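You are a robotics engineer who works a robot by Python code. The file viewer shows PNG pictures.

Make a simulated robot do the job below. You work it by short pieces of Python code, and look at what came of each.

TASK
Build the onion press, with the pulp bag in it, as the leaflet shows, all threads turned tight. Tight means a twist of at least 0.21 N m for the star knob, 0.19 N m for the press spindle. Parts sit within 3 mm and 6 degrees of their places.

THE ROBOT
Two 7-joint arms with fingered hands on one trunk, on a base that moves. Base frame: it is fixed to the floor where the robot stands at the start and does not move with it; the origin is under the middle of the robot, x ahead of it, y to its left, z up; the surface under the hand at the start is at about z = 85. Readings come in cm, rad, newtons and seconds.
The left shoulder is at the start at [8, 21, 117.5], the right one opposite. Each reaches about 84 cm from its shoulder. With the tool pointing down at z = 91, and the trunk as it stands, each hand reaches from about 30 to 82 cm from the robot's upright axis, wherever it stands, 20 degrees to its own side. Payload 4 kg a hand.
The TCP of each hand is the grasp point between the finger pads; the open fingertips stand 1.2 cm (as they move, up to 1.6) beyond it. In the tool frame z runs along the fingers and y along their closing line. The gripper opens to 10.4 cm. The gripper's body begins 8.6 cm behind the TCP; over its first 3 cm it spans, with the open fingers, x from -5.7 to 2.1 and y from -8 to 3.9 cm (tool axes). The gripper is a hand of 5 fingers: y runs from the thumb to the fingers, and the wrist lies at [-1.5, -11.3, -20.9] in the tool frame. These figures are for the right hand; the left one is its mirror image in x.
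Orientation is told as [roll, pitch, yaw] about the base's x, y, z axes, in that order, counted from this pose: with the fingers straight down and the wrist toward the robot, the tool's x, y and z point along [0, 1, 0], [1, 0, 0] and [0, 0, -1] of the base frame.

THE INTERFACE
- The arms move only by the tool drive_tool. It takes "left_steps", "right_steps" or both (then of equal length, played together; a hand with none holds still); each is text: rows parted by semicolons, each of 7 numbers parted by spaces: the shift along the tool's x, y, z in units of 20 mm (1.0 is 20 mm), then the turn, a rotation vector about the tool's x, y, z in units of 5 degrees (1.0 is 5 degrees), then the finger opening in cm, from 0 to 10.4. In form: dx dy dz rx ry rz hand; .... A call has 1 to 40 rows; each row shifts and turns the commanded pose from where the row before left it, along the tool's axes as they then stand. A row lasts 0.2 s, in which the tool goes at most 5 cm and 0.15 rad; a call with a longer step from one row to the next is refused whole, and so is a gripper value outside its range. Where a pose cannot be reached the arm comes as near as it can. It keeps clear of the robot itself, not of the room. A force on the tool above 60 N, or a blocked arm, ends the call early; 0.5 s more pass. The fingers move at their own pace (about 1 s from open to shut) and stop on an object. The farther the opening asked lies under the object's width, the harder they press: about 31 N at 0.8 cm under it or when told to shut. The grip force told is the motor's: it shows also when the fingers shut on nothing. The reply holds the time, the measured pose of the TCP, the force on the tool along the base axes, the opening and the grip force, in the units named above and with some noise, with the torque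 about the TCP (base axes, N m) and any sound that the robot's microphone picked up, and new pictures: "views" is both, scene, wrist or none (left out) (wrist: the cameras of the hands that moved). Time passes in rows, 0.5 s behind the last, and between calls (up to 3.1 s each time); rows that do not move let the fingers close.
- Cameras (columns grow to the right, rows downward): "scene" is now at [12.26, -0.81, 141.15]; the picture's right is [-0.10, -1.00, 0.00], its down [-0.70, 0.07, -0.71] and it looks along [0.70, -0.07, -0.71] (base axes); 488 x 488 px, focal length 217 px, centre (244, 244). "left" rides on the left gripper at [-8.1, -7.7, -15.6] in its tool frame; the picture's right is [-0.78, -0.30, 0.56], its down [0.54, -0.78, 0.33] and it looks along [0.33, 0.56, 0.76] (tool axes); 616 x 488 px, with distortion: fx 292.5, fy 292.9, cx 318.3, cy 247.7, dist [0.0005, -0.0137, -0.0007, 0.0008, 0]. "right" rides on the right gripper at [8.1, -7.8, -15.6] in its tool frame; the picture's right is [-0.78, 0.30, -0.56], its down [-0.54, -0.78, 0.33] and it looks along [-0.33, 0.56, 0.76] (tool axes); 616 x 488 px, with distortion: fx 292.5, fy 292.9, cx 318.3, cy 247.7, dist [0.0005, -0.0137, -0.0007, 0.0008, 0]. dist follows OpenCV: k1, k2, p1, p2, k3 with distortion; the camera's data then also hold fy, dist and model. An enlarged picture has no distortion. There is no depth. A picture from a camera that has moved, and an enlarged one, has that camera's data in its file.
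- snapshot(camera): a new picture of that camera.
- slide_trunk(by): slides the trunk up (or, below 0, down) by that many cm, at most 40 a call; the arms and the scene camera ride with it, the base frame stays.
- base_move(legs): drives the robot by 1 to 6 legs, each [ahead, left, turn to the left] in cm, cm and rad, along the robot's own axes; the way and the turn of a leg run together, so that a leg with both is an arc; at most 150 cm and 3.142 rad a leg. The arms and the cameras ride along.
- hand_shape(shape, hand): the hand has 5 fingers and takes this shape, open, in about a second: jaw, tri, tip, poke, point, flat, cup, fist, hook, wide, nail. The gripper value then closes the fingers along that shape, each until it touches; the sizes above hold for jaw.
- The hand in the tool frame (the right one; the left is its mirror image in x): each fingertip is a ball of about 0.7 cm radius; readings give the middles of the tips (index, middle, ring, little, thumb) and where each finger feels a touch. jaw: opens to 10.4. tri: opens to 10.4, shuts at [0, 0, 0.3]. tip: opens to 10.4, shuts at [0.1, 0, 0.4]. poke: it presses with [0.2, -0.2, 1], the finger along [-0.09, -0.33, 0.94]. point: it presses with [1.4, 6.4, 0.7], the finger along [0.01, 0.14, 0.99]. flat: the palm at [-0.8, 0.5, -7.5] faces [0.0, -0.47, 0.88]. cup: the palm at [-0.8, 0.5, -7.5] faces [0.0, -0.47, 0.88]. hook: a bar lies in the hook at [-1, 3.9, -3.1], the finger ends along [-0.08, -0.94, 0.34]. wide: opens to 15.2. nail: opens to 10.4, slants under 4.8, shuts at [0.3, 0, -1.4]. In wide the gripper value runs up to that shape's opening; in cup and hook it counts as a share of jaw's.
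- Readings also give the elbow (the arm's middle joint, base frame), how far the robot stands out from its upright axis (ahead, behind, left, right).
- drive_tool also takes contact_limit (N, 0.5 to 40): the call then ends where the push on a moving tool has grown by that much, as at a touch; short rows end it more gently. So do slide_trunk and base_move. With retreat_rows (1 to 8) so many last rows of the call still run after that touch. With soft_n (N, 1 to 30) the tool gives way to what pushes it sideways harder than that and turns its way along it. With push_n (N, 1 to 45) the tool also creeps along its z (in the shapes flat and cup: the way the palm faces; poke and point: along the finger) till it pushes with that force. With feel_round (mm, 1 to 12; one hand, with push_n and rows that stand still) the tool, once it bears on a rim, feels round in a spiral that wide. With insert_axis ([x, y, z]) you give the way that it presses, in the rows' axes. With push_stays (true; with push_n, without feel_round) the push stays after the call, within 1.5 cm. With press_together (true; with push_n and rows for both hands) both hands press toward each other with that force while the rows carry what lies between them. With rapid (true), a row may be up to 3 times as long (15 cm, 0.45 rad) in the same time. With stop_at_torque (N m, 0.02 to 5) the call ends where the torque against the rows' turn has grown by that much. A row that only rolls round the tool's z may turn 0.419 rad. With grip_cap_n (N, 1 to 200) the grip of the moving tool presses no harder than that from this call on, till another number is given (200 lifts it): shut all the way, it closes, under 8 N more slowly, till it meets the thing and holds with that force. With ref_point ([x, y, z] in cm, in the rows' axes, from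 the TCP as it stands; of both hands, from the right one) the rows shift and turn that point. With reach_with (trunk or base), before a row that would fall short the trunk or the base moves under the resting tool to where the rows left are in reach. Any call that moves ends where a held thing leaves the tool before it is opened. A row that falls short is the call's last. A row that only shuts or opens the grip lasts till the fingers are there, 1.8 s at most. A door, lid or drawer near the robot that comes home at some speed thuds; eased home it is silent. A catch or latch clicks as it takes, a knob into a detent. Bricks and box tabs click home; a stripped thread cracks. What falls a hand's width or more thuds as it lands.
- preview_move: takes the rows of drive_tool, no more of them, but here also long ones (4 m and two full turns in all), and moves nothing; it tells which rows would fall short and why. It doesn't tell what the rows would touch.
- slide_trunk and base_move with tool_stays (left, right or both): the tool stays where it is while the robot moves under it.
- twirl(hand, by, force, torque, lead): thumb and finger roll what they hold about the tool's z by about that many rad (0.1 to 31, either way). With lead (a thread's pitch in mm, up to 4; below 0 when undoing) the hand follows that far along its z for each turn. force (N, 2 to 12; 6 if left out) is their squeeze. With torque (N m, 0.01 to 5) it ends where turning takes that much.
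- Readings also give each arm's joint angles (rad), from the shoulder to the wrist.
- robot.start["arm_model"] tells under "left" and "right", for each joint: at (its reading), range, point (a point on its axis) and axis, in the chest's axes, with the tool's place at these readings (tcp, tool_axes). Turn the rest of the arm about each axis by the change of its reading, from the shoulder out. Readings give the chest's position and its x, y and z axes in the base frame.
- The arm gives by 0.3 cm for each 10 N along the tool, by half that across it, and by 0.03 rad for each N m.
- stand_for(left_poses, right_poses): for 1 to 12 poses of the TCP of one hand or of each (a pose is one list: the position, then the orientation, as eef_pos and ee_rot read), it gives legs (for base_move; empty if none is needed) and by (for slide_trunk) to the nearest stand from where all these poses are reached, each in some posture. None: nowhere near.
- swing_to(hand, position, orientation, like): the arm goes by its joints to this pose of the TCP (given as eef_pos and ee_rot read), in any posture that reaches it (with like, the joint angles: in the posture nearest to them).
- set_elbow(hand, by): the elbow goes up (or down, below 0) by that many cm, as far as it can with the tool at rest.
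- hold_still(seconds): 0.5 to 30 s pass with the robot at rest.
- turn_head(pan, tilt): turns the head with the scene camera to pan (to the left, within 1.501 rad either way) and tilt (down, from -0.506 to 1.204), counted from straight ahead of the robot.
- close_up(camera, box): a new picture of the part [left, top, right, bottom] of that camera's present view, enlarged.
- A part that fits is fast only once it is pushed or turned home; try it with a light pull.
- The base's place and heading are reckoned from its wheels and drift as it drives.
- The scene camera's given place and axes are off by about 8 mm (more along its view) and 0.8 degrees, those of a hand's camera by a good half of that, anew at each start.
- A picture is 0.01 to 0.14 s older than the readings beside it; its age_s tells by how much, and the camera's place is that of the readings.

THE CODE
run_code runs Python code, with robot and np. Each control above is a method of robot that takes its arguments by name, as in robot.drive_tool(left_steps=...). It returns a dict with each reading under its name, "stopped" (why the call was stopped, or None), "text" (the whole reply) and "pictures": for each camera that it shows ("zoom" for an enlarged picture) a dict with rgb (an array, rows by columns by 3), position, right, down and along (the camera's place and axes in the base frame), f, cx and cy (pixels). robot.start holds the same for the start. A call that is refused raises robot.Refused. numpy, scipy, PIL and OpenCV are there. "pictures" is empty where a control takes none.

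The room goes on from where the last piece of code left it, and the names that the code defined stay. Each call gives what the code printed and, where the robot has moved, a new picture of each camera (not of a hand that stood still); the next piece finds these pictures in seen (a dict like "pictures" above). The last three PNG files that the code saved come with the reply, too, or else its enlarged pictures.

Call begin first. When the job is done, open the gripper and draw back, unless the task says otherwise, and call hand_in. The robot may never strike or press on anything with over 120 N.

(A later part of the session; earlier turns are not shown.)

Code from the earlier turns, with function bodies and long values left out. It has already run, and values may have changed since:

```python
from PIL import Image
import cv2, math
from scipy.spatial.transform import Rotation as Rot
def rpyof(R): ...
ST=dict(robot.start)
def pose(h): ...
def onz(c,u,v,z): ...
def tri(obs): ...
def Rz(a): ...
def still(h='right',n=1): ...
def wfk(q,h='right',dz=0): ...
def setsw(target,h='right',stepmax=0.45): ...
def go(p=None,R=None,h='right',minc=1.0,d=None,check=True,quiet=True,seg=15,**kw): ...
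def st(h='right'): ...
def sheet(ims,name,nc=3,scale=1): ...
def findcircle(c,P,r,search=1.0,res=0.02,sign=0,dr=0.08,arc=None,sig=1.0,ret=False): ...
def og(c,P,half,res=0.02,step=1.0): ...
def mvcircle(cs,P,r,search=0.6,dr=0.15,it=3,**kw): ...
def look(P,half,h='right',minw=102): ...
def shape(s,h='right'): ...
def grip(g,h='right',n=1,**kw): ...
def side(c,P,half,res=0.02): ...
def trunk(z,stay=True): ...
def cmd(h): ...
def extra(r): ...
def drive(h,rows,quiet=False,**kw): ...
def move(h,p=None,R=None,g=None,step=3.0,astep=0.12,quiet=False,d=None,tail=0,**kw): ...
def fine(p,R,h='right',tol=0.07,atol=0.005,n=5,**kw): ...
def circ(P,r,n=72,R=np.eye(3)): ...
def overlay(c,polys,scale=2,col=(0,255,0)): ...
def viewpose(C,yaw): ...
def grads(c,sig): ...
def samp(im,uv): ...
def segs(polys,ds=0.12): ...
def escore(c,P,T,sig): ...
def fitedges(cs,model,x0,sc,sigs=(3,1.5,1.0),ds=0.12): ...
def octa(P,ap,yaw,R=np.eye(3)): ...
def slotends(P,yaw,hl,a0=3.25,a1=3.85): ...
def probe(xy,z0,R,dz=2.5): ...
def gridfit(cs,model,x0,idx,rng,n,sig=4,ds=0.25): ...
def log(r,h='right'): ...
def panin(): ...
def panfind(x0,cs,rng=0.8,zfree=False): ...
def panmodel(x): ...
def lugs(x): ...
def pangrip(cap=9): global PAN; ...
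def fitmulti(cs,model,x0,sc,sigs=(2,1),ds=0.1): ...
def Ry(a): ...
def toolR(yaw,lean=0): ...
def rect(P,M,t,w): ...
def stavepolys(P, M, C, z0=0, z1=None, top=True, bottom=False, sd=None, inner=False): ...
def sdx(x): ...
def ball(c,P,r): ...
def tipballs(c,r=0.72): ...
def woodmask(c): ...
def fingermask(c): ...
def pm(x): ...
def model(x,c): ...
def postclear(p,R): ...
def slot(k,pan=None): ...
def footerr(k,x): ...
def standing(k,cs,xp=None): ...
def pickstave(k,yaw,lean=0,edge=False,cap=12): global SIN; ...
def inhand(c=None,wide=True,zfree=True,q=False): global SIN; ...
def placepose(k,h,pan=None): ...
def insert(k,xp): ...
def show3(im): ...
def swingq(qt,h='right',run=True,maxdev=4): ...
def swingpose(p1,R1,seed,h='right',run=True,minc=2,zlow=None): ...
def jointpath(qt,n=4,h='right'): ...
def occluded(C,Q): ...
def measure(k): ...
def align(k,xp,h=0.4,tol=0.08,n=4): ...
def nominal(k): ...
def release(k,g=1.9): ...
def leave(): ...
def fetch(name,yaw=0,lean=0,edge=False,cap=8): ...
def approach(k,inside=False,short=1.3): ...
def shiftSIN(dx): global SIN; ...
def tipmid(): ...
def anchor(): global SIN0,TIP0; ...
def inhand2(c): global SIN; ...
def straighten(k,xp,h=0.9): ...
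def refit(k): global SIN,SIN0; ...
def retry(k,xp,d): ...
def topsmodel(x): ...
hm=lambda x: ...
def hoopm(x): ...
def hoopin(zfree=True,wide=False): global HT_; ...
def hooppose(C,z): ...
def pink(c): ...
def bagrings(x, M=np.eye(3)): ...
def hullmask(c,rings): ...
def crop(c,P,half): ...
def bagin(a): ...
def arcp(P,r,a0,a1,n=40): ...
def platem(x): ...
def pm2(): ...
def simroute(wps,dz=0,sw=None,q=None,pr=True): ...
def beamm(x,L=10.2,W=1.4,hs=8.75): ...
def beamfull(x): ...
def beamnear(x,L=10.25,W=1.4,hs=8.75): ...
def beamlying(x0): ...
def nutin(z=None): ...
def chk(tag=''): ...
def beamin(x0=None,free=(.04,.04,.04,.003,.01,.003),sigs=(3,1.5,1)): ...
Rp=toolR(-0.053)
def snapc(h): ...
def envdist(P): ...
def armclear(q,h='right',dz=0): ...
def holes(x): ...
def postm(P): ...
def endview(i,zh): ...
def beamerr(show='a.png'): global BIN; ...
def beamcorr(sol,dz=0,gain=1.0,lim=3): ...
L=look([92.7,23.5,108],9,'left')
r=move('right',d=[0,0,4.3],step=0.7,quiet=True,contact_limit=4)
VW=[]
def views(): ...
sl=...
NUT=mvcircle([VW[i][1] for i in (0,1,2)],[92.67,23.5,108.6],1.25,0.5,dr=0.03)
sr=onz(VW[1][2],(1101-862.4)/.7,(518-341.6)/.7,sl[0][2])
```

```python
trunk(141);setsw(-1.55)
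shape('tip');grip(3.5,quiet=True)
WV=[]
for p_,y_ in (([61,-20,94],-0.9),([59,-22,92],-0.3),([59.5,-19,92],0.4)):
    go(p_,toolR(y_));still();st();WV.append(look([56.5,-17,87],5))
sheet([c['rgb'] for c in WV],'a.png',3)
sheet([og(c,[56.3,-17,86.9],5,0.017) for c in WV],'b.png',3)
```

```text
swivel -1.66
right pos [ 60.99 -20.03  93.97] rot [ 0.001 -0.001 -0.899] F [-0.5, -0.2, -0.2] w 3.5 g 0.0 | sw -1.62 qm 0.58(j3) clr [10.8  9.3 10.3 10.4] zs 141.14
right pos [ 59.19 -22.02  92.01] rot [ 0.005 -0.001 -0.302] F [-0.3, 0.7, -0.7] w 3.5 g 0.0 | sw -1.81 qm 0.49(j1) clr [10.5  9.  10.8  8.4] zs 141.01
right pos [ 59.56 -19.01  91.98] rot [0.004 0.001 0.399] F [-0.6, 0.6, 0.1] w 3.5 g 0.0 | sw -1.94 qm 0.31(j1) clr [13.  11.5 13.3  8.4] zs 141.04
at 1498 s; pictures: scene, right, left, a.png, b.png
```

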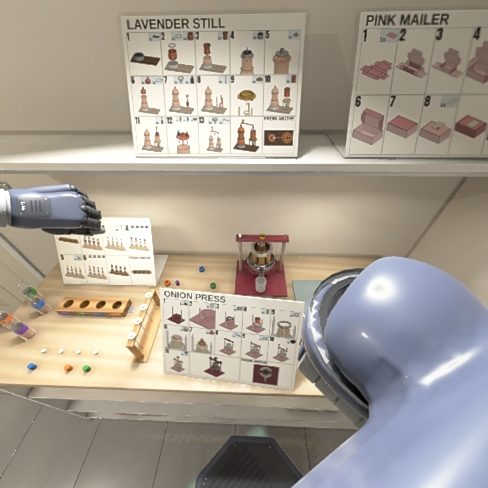

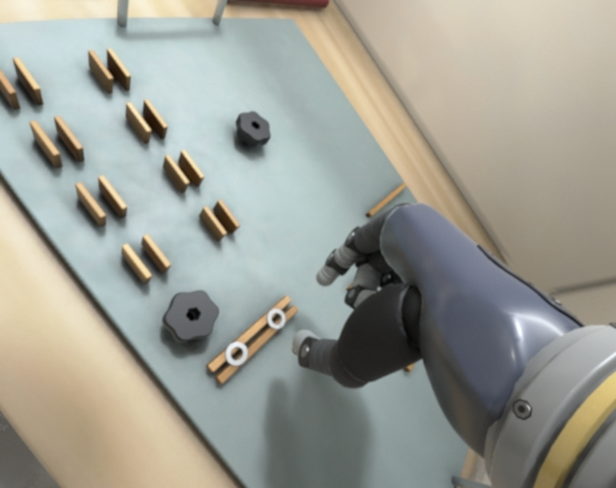

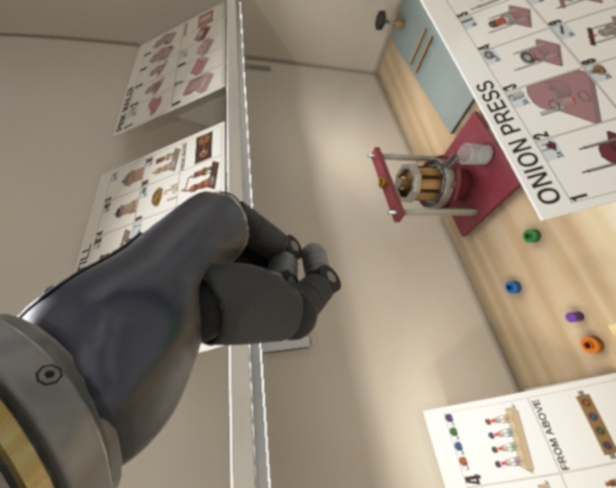

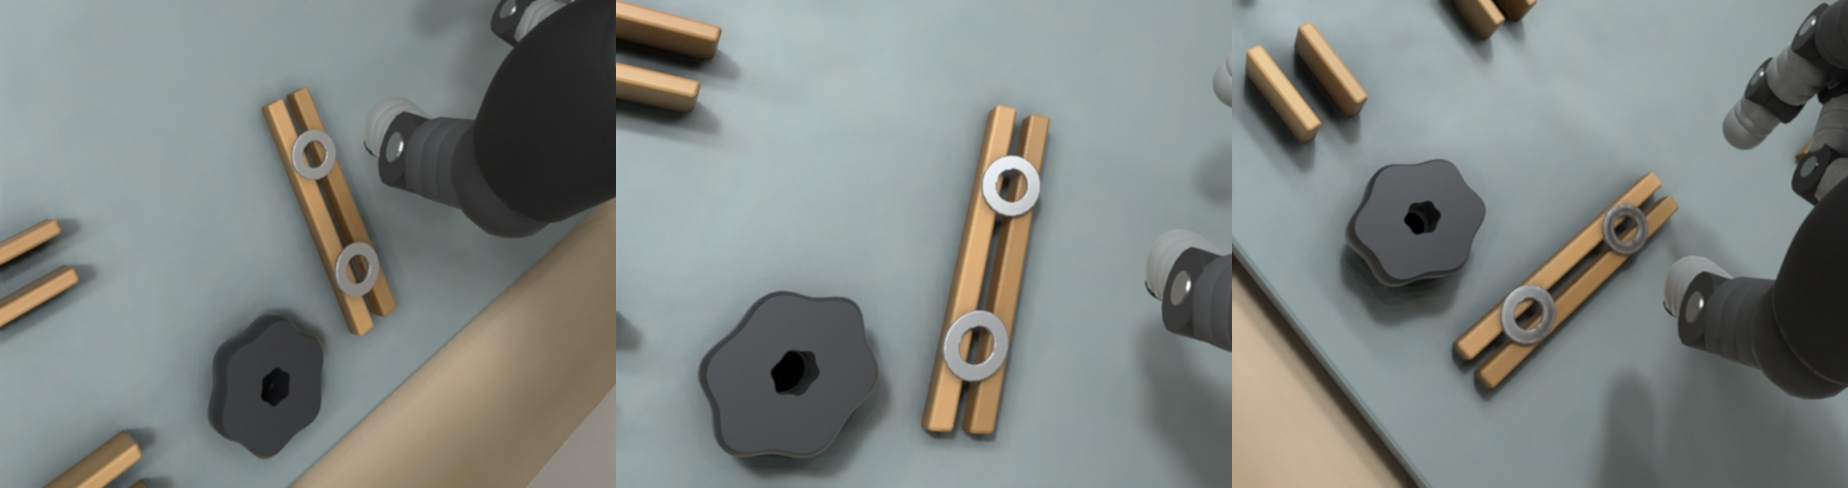

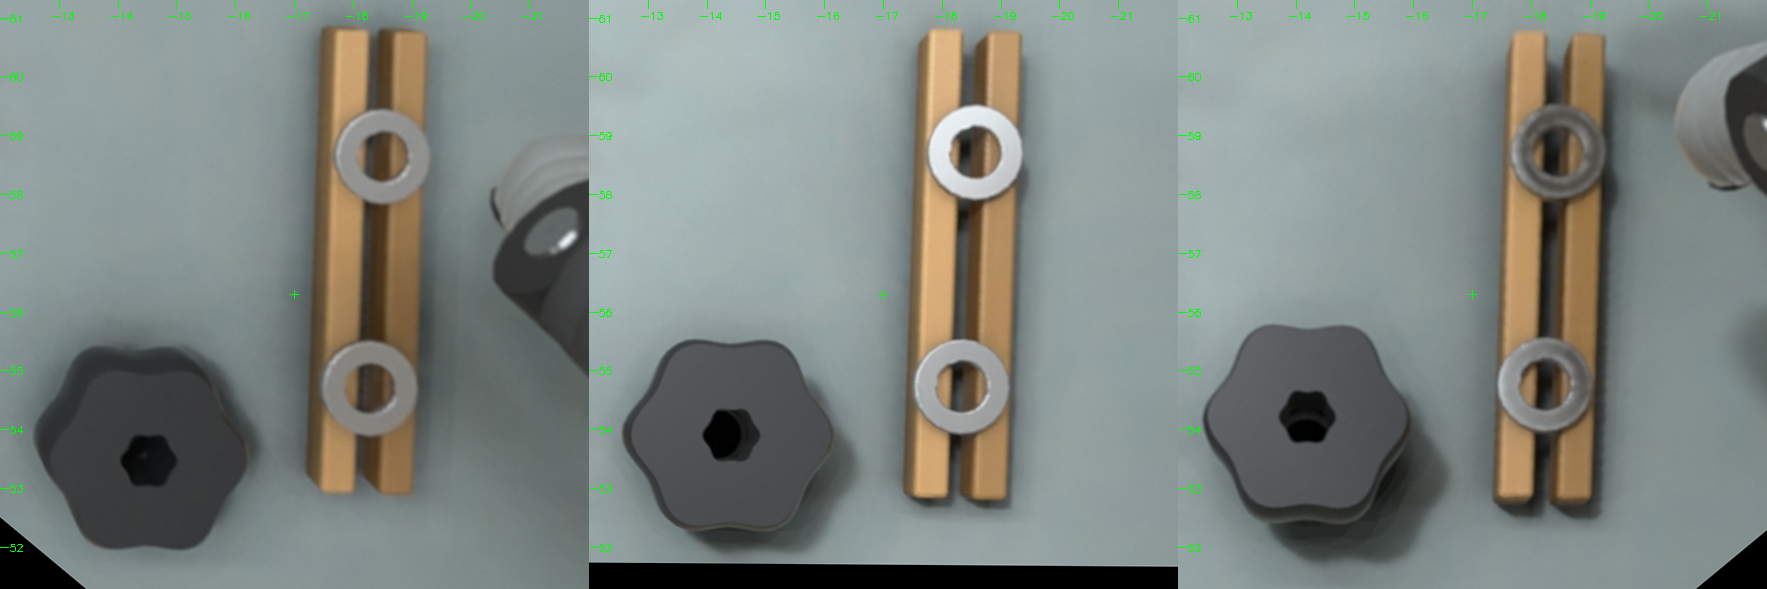

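```python
WA=[mvcircle(WV,P_,0.8,0.3,dr=0.03) for P_ in ([58.7,-18.5,86.9],[54.75,-18.3,86.9])];print(WA)
go([58.7,-18.5,92],toolR(-0.05))
r=shape('nail');log(r)
ims=[]
for g in (2.6,1.6):
    r=grip(g,n=2,quiet=True);log(r)
    p,R=pose('right');c=look(p+R@np.array([0,0,-1.]),3.5)
    ims.append(overlay(c,[ball(c,p+R@np.array(ST['right_fingertips'][i]),0.7) for i in (0,4)],1))
sheet(ims,'a.png',2)
```

```text
[(array([ 58.671, -18.462,  87.06 ]), 0.79, [0.023, 0.051, 0.028]), (array([ 54.738, -18.244,  87.028]), 0.795, [0.018, 0.046, 0.029])]
 z [58.63, -18.48, 92.1] F [0.1, -0.2, 1.1] T [0.01, 0.01, 0.02] w 9.77 g 0.1 [[0.07, 5.73, 0.39], [-0.94, -0.39, -4.65], [-2.48, -0.7, -5.47], [-3.58, -0.79, -6.16], [0.04, -5.74, 0.23]] [] 
 z [58.64, -18.48, 92.1] F [0.6, -0.1, 0.6] T [0.03, 0.01, -0.03] w 2.57 g 0.1 [[0.17, 2.01, -1.43], [-0.92, -0.27, -4.79], [-2.54, -0.78, -5.64], [-3.68, -0.78, -6.19], [0.16, -2.12, -1.48]] [] 
 z [58.64, -18.48, 92.1] F [0.5, 0.6, -0.2] T [0.0, -0.01, 0.01] w 1.52 g 0.1 [[0.26, 1.54, -1.41], [-0.92, -0.41, -4.68], [-2.57, -0.75, -5.65], [-3.68, -0.78, -6.19], [0.24, -1.56, -1.53]] []
at 1503 s; pictures: scene, right, a.png
```

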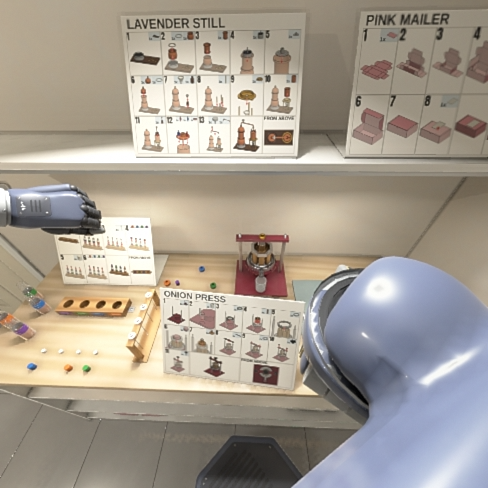

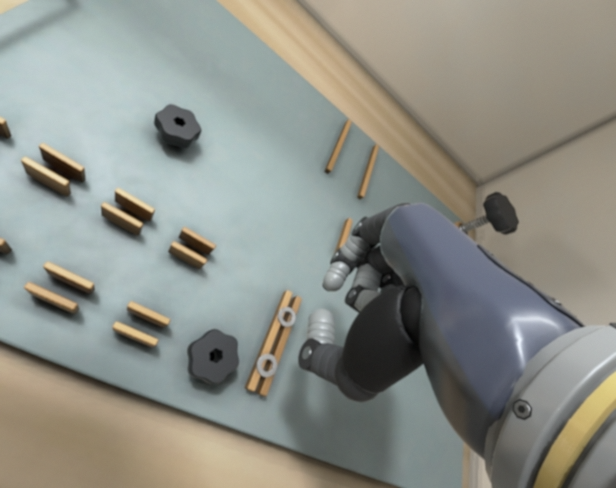

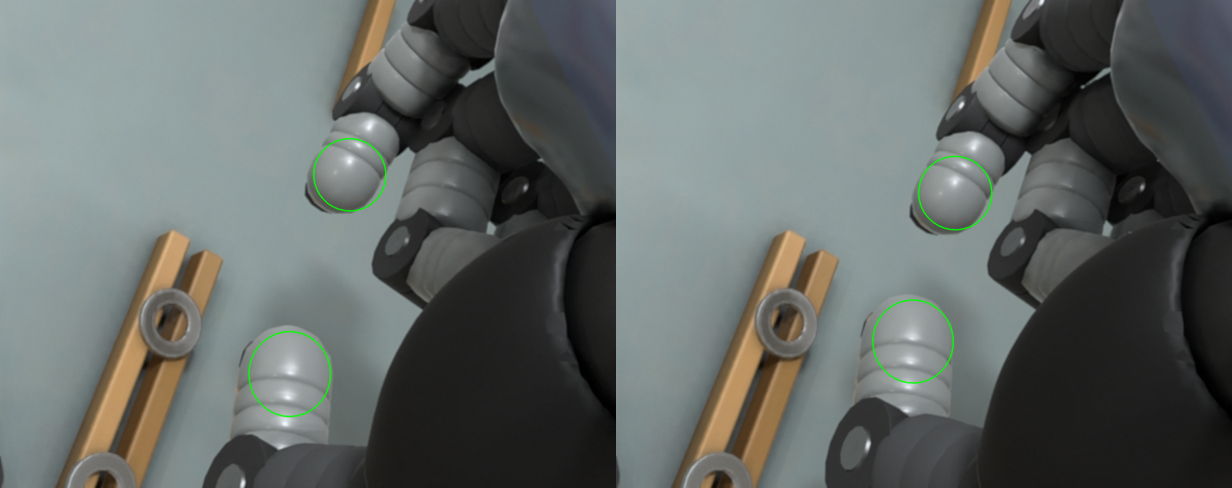

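```python
Rg=toolR(-0.05)
r=grip(2.6,n=1,quiet=True)
def nailmid(): 
    t=np.array(ST['right_fingertips']);return (t[0]+t[4])/2
def overwasher(Wp,z):
    m=nailmid();pt=np.r_[Wp[:2]-(Rg@m)[:2],z];move('right',pt,Rg,step=0.8,contact_limit=4,quiet=True);e=fine(pt,Rg,n=3)
    p,R=pose('right');c=look(Wp,3);o=findcircle(c,Wp,0.8,0.4,dr=0)
    mid=p+R@nailmid();print('tcp',p,'mid',np.round(mid,2),'washer',np.round(o[0],2),round(o[2],2));return c,o,mid
Wp=np.array([58.67,-18.46,87.03])
c,o,mid=overwasher(Wp,87.3)
p,R=pose('right')
Image.fromarray(overlay(c,[ball(c,p+R@np.array(ST['right_fingertips'][i]),0.7) for i in (0,4)]+[circ(o[0],0.8),circ([mid[0],mid[1],87.03],0.1)],1.5)).save('a.png')
```

```text
tcp [ 58.7  -18.62  87.13] mid [ 58.69 -18.43  88.49] washer [ 58.68 -18.53  87.03] 0.43
at 1508 s; pictures: scene, right, a.png
```

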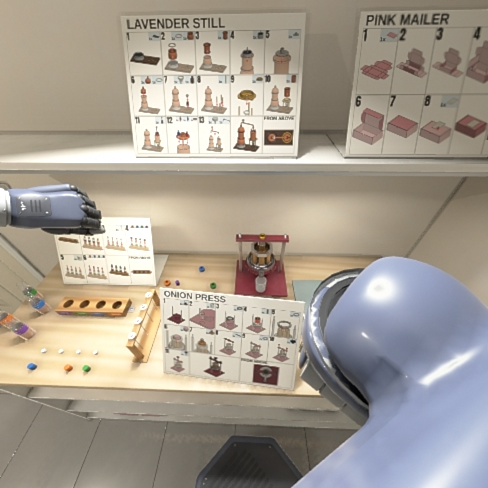

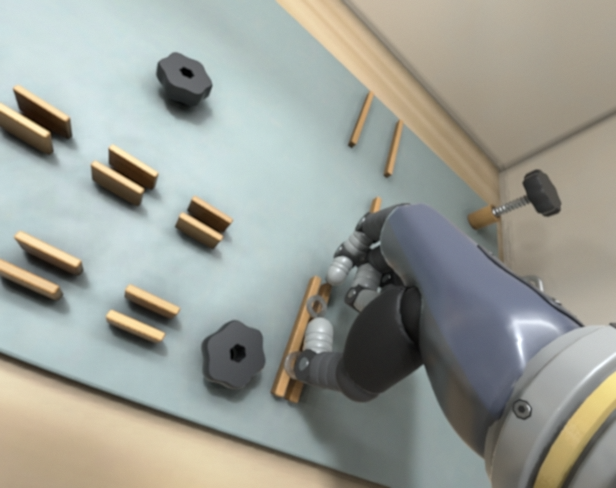

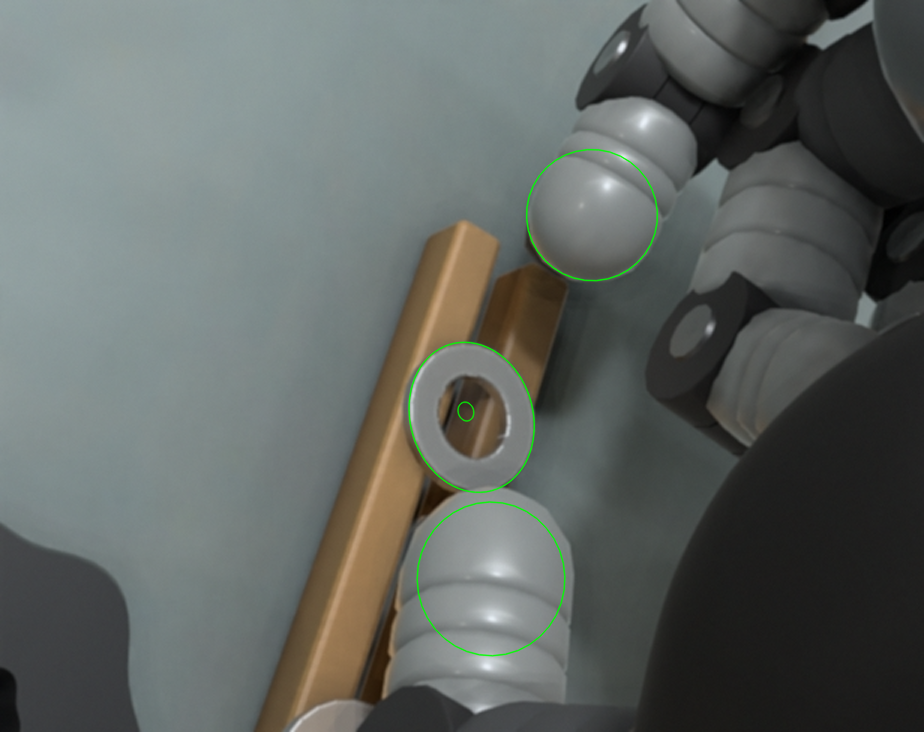

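```python
p,R=pose('right')
r=move('right',p+[0,-0.07,-1.2],Rg,step=0.2,contact_limit=2,quiet=True);log(r)
r=drive('right',[[0,0,0,0,0,0,2.6]]*3,quiet=True,push_n=3);log(r)
c1=look(Wp,3)
r=drive('right',[[0,0,0,0,0,0,0]]*5,quiet=True,push_n=3,grip_cap_n=5);log(r)
c2=look(Wp,3)
r=move('right',d=[0,0,1.6],step=0.8,quiet=True,tail=1);log(r)
c3=look(Wp+[0,0,1.5],3)
sheet([c['rgb'] for c in (c1,c2,c3)],'a.png',3)
```

```text
>> stopped in row 7 (right hand): the force on the tool changed by as much as was asked; the commanded pose now lies on the row's line, as far along as the tool got
 z [58.84, -18.61, 86.31] F [0.5, -0.7, -0.1] T [0.01, -0.02, 0.0] w 2.67 g 0.0 [[0.23, 2.06, -1.44], [-0.92, -0.41, -4.68], [-2.57, -0.75, -5.65], [-3.68, -0.78, -6.19], [0.14, -2.08, -1.4]] [] stopped in row 7 (right hand): the force on the tool changed by as much as was asked; the commanded pose now lies on the row's line, as far along as the tool got
 z [58.76, -18.81, 86.36] F [0.2, -0.2, 2.4] T [0.01, -0.03, -0.03] w 2.71 g 0.1 [[0.27, 2.03, -1.46], [-0.92, -0.41, -4.68], [-2.57, -0.75, -5.65], [-3.68, -0.78, -6.19], [0.14, -2.08, -1.4]] ['[[0.54, 1.58, -0.72], -, -, -, -]'] 
 z [58.79, -18.84, 86.36] F [0.3, -0.8, 3.5] T [0.05, -0.02, 0.0] w 1.0 g 5.4 [[0.41, 1.19, -1.21], [-0.9, -0.42, -5.46], [-2.52, -0.69, -6.17], [-3.62, -0.8, -6.83], [0.28, -1.44, -1.51]] ['[[0.37, 0.98, -0.64], -, -, -, [0.17, -0.89, -0.78]]'] 
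 z [58.9, -18.67, 87.83] F [-0.8, 0.5, -0.1] T [-0.03, -0.01, -0.01] w 1.0 g 3.0 [[0.36, 1.28, -1.34], [-0.92, -0.36, -5.39], [-2.44, -0.61, -6.09], [-3.67, -0.83, -6.76], [0.28, -1.44, -1.51]] ['[[0.24, 0.62, -0.78], -, -, -, [0.22, -0.99, -0.85]]']
at 1514 s; pictures: scene, right, a.png
```

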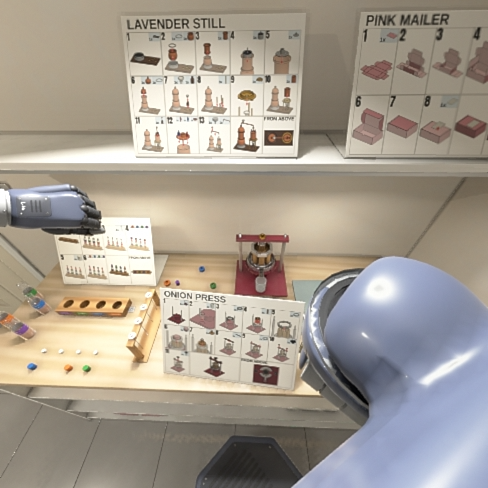

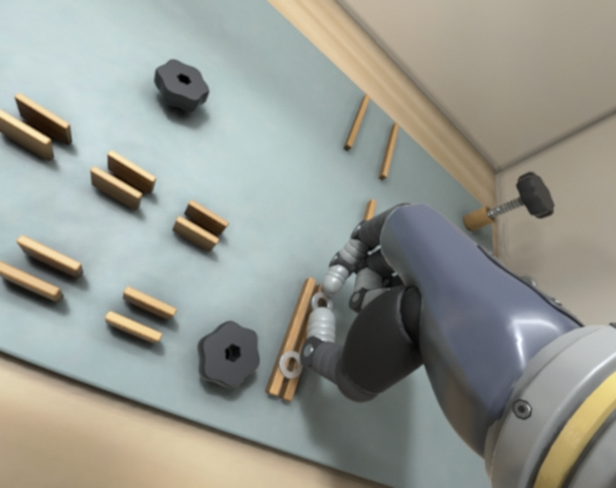

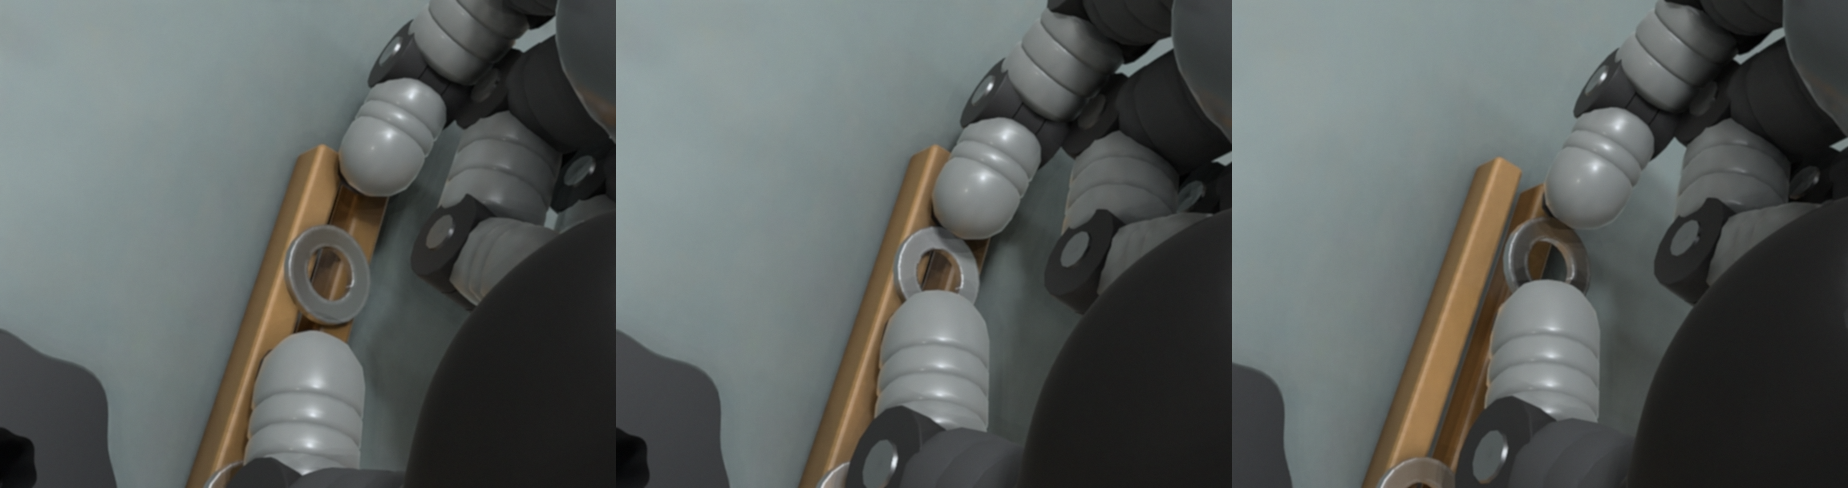

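```python
def washm(x):
    M=Rot.from_rotvec([x[3],x[4],0]).as_matrix();return [circ(x[:3],0.8,48,M),circ(x[:3],0.42,36,M)]
WIN=np.array([0.23,-0.18,-0.88])
def washin(c=None,zfree=False):
    p,R=pose('right');P=p+R@WIN
    if c is None: c=look(P,2.5)
    # near-thumb side is hidden: use arcs
    yw=rpyof(R)[2]
    def m(x):
        M=Rot.from_rotvec([x[3],x[4],0]).as_matrix()@Rz(yw)
        return [np.array(x[:3])+arcp([0,0,0],0.8,0.5,2.3,20)@M.T,np.array(x[:3])+arcp([0,0,0],0.8,-1.9,-0.6,20)@M.T,np.array(x[:3])+arcp([0,0,0],0.42,-1.8,2.2,30)@M.T]
    best=None
    for d in ((0,0),(.1,0),(-.1,0),(0,.1),(0,-.1)):
        x,s=fitedges([c],m,[P[0]+d[0],P[1]+d[1],P[2],0,0],[.04,.04,0,0,0],sigs=(3,1.5))
        if best is None or s>best[1]: best=(x,s)
    x,s=fitedges([c],m,best[0],[.02,.02,0,0.05,0.05],sigs=(1.5,))
    return c,x,s,R.T@(x[:3]-p)
c,x,s,w=washin();print(x,s,w)
Image.fromarray(overlay(c,washm(x),1.5)).save('a.png')
o,q=simroute([([60,-17,98],Rg),([72,-6,104],Rg)])
for dz,sw in ((-5,-1.6),(-2,-1.6)):
    o,q2=simroute([([78,10,108],Rg),([85,30,110],Rg),([93.4,32.2,110],Rg)],dz,sw,q);print(wfk(q2,'right',dz)[2][3])
print(pose('left')[0],ST['left_elbow'])
```

```text
[ 58.506 -18.378  88.711  -0.007   0.016] 0.4112026944586519 [ 0.272 -0.411 -0.879]
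  e 0.02 [ 1.21  0.98  1.68  1.33 -0.39 -1.56 -1.93] clr [8.8 7.3 9.1 5.3] qm 0.45 6 sw -1.89
  e 0.0 [ 0.67  1.12  1.75  1.61 -0.46 -1.45 -1.66] clr [ 8.8  7.3  9.1 11.7] qm 0.45 6 sw -1.79
  e 0.0 [ 0.11  1.49  1.8   1.88 -0.78 -1.22 -1.42] clr [13.4 11.9 12.7  9.5] qm 0.55 6 sw -1.5
  e 0.0 [-0.33  1.6   1.79  1.62 -1.18 -0.81 -0.71] clr [18.9 17.4  7.9  5.8] qm 0.56 2 sw -1.39
  e 0.02 [-0.14  1.56  1.75  1.21 -1.37 -0.79 -0.42] clr [21.7 20.2  3.2  3. ] qm 0.56 2 sw -1.43
[ 54.877  43.196 136.154]
  e 0.0 [ 0.13  1.46  1.89  1.85 -0.7  -1.16 -1.48] clr [13.1 11.6 13.4  9.5] qm 0.6 6 sw -1.46
  e 0.0 [-0.3   1.63  1.93  1.6  -1.14 -0.68 -0.8 ] clr [18.3 16.8  7.9  5.8] qm 0.54 2 sw -1.27
  e 0.02 [-0.11  1.57  1.88  1.19 -1.41 -0.67 -0.45] clr [22.4 20.9  3.2  3.1] qm 0.54 2 sw -1.31
[ 55.575  42.653 139.726]
[ 67.14  62.64 135.81] [26.62, 74.6, 135.96]
at 1514 s; pictures: a.png
```

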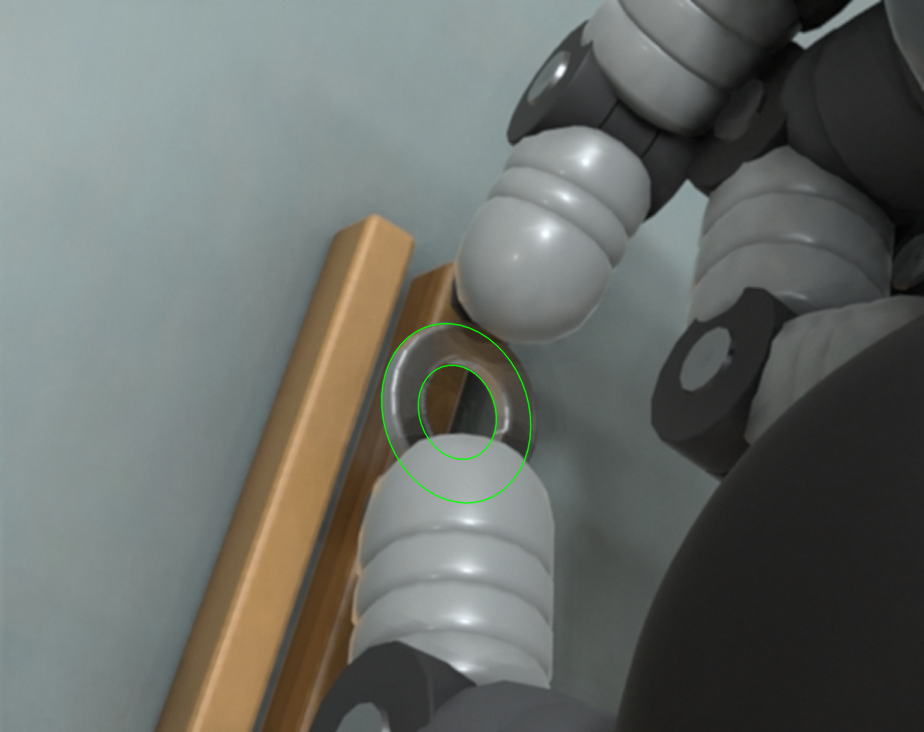

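```python
WIN=np.array([0.23,-0.33,-0.88])
kw=dict(step=2.0,astep=0.08)
go([60,-17,98],Rg,**kw);go([72,-6,104],Rg,**kw)
trunk(136);setsw(-1.65)
go([78,10,108],Rg,**kw);go([85,30,110],Rg,**kw)
SL=np.array([93.4,32.2,109.35]);SR=np.array([92.6,14.65,109.35])
pt=np.r_[SL[:2]-(Rg@WIN)[:2],109.7]
go(pt+[0,0,0.3],Rg,step=1.2,contact_limit=4);fine(pt,Rg,n=2);r=still();log(r);st()
c=look(SL+[0,0,0.5],2.5)
L=look(SL+[0,0,0.5],3.5,'left')
sheet([c['rgb'],side(L,SL+[0,0,0.5],(3.6,2.9),0.012)],'a.png',2)
```

```text
swivel -1.74
 z [93.68, 31.93, 109.68] F [-0.2, 1.1, -0.8] T [0.02, 0.04, 0.02] w 1.03 g 3.3 [[0.33, 1.18, -1.42], [-0.92, -0.36, -5.39], [-2.44, -0.61, -6.09], [-3.59, -0.75, -6.68], [0.28, -1.44, -1.51]] ['[[0.29, 0.67, -0.66], -, -, -, [0.24, -0.97, -0.79]]'] 
right pos [ 93.68  31.93 109.68] rot [-0.002  0.003 -0.054] F [-0.2, 1.1, -0.8] w 1.03 g 3.3 | sw -1.60 qm 0.71(j2) clr [18.9 17.4  3.3  3.2] zs 136.4
at 1533 s; pictures: scene, right, left, a.png
```

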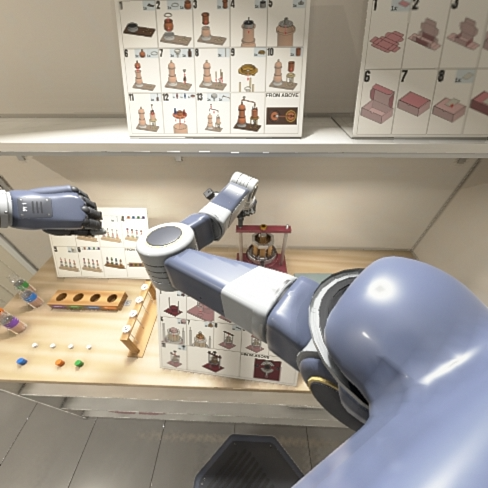

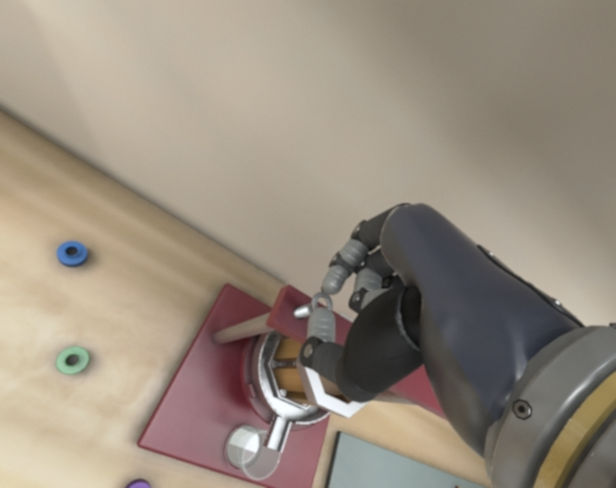

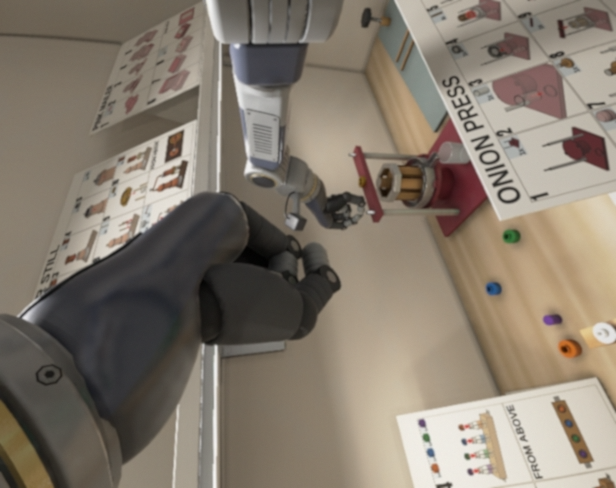

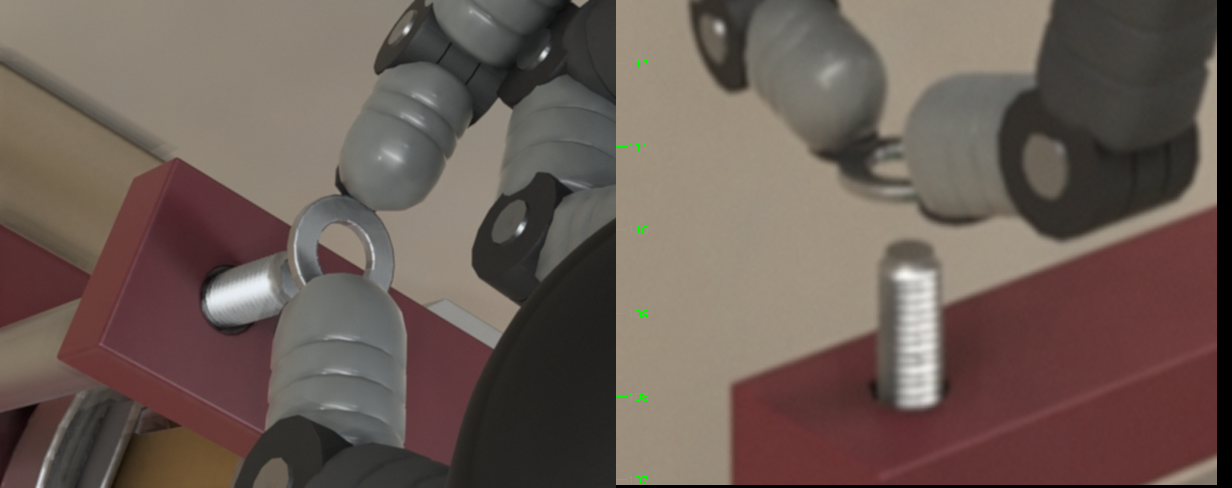

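```python
pc,Rc=cmd('right');print(pc,pose('right')[0])
r=move('right',pose('right')[0]+[-0.13,0.0,-0.6],Rg,step=0.2,contact_limit=2,quiet=True,tail=2);log(r)
def two(P,name='a.png'):
    c=look(P,2.0);L=look(P,3.0,'left')
    a=cv2.resize(c['rgb'],None,fx=1.5,fy=1.5,interpolation=cv2.INTER_CUBIC)[100:632,200:760]
    b=side(L,P,(2.2,2.1),0.008)
    sheet([a,b],name,2);return c,L
c,L=two(SL+[0,0,0.3])
```

```text
[ 93.707  31.944 109.694] [ 93.68  31.93 109.68]
 z [93.53, 31.89, 109.08] F [0.1, 0.5, 0.6] T [0.0, 0.0, 0.04] w 1.03 g 3.2 [[0.33, 1.18, -1.42], [-0.92, -0.36, -5.39], [-2.44, -0.61, -6.09], [-3.59, -0.75, -6.68], [0.28, -1.44, -1.51]] ['[[0.31, 0.75, -0.7], -, -, -, [0.15, -0.94, -0.76]]']
at 1534 s; pictures: scene, right, a.png
```

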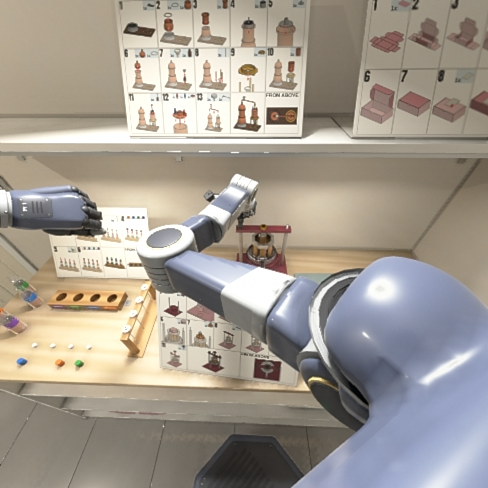

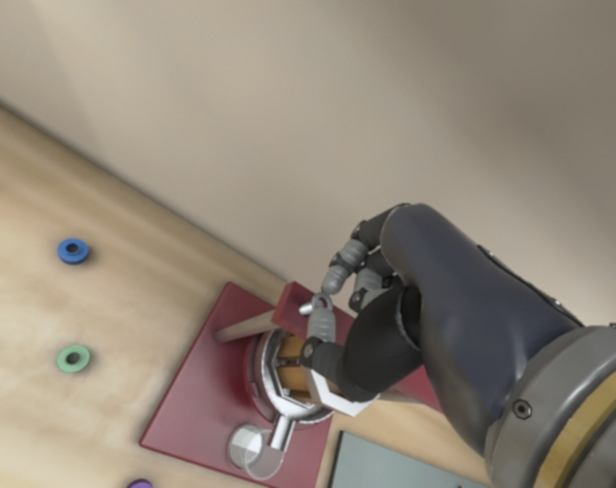

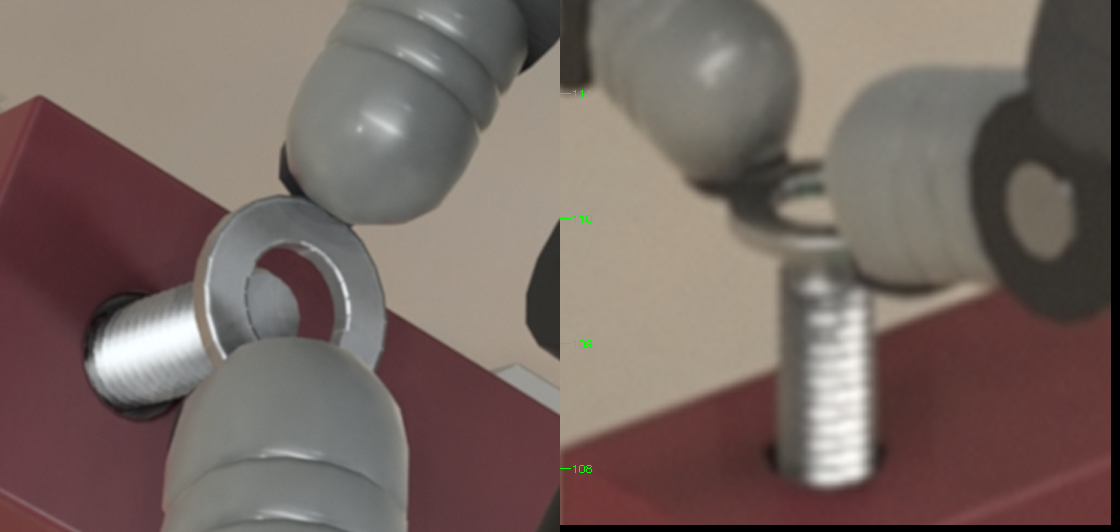

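```python
p,R=pose('right')
r=move('right',p+[0.02,0.02,-0.8],Rg,step=0.15,contact_limit=2,quiet=True,tail=1);log(r)
c,L=two(SL+[0,0,-0.2])
```

```text
z [93.55, 31.95, 108.32] F [-0.2, -0.4, 0.4] T [0.02, 0.0, -0.01] w 1.03 g 3.0 [[0.33, 1.18, -1.42], [-0.92, -0.36, -5.39], [-2.44, -0.61, -6.09], [-3.59, -0.75, -6.68], [0.28, -1.44, -1.51]] ['[[0.3, 0.69, -0.68], -, -, -, [0.2, -0.85, -0.81]]']
at 1536 s; pictures: scene, right, a.png
```

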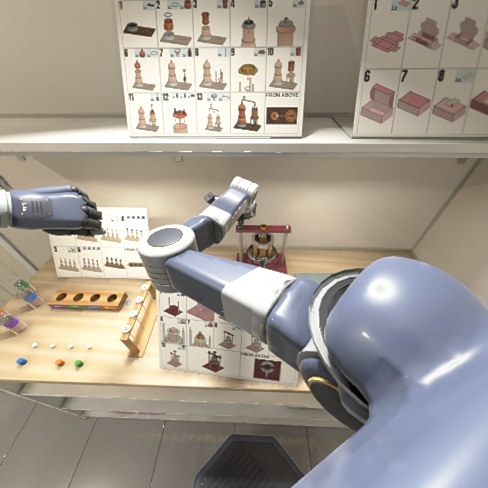

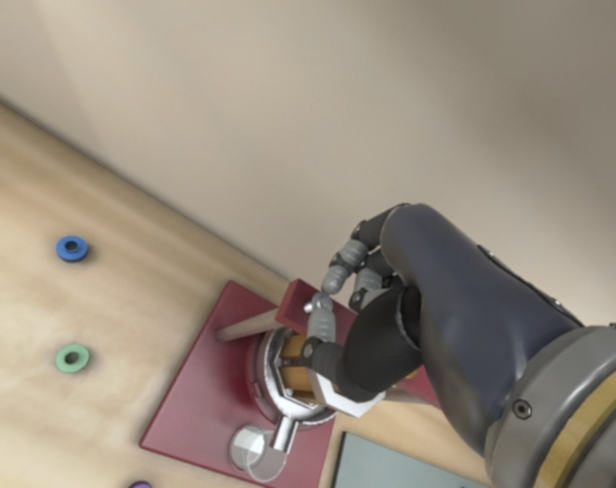

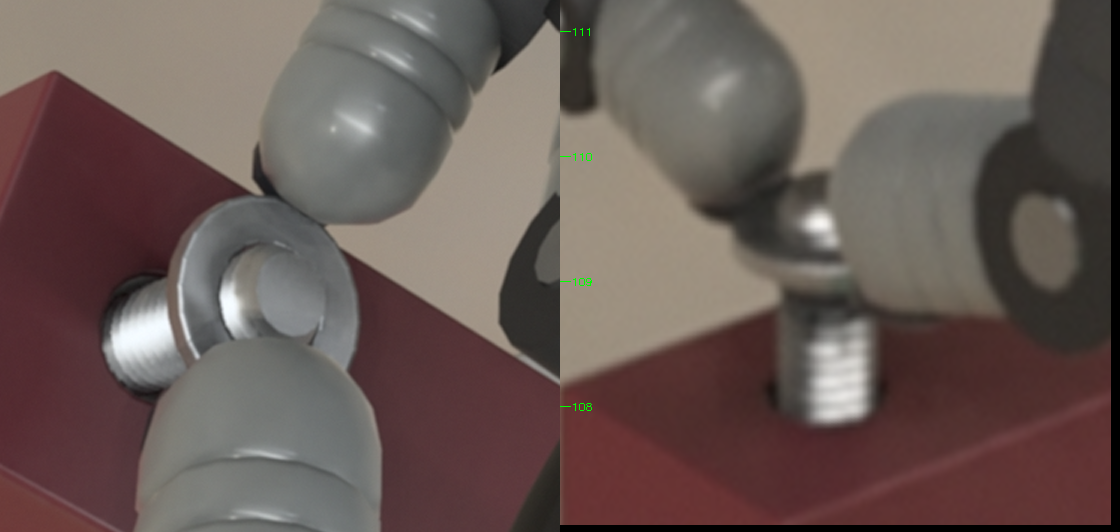

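```python
p,R=pose('right')
r=move('right',p+[0,0,-1.4],Rg,step=0.15,contact_limit=2,quiet=True);log(r)
r=move('right',d=[0,0,0.15],quiet=True)
r=grip(2.6,n=2,quiet=True);log(r)
r=move('right',d=[0,0,2.8],step=0.6,contact_limit=3,quiet=True,tail=1);log(r)
c,L=two(SL+[0,0,-0.7])
```

```text
>> stopped in row 10 (right hand): the force on the tool changed by as much as was asked; the commanded pose now lies on the row's line, as far along as the tool got
 z [93.45, 31.86, 107.14] F [0.3, -0.3, 0.6] T [-0.01, 0.01, 0.02] w 1.05 g 3.0 [[0.34, 1.09, -1.44], [-0.92, -0.36, -5.39], [-2.44, -0.61, -6.09], [-3.59, -0.75, -6.68], [0.28, -1.44, -1.51]] ['[[0.32, 0.69, -0.81], -, -, -, [0.11, -0.88, -0.81]]'] stopped in row 10 (right hand): the force on the tool changed by as much as was asked; the commanded pose now lies on the row's line, as far along as the tool got
 z [93.53, 31.85, 107.35] F [0.5, 0.0, -0.4] T [-0.02, 0.0, 0.02] w 2.55 g 0.0 [[0.2, 1.94, -1.41], [-0.82, -0.35, -4.75], [-2.5, -0.76, -5.57], [-3.63, -0.84, -6.19], [0.19, -2.08, -1.58]] [] 
 z [93.45, 31.86, 110.2] F [-0.6, -0.3, 0.2] T [0.02, 0.04, -0.02] w 2.55 g 0.0 [[0.2, 1.94, -1.41], [-0.82, -0.35, -4.75], [-2.5, -0.76, -5.57], [-3.63, -0.84, -6.19], [0.19, -2.08, -1.58]] []
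at 1542 s; pictures: scene, right, a.png
```

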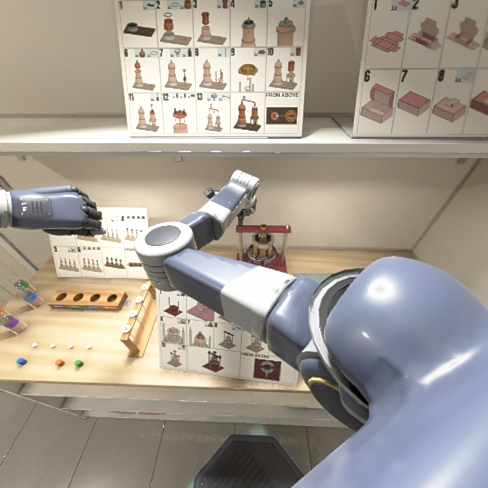

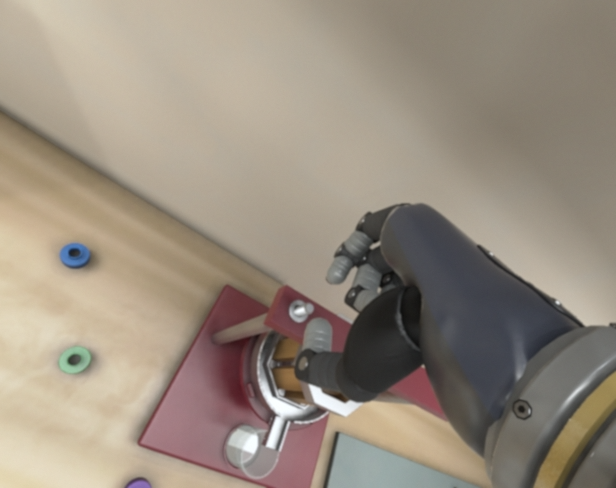

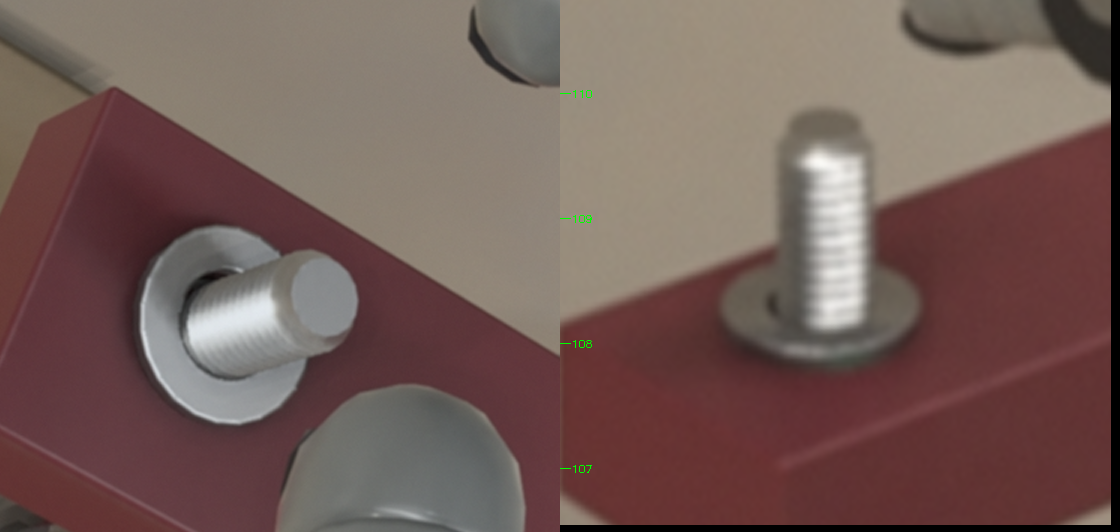

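```python
kw=dict(step=2.5,astep=0.1)
go([85,28,110],Rg,**kw);go([78,10,108],Rg,**kw);go([72,-6,104],Rg,**kw)
trunk(141);setsw(-1.55)
go([60,-16,97],Rg,**kw);go([54.8,-18.4,90],Rg,**kw);st()
Wp=np.array([54.74,-18.26,87.03])
c,o,mid=overwasher(Wp,87.3)
p,R=pose('right')
Image.fromarray(overlay(c,[ball(c,p+R@np.array(ST['right_fingertips'][i]),0.7) for i in (0,4)]+[circ(o[0],0.8),circ([mid[0],mid[1],87.03],0.1)],1.5)).save('a.png')
```

```text
swivel -1.66
right pos [ 54.71 -18.43  89.77] rot [ 0.005  0.002 -0.055] F [0.4, -0.2, 0.1] w 2.55 g 0.1 | sw -1.82 qm 0.42(j1) clr [10.8  9.3 11.1  6.2] zs 141.05
tcp [ 54.86 -18.46  87.29] mid [ 54.79 -18.26  88.78] washer [ 54.65 -18.37  87.03] 0.42
at 1557 s; pictures: scene, right, left, a.png
```

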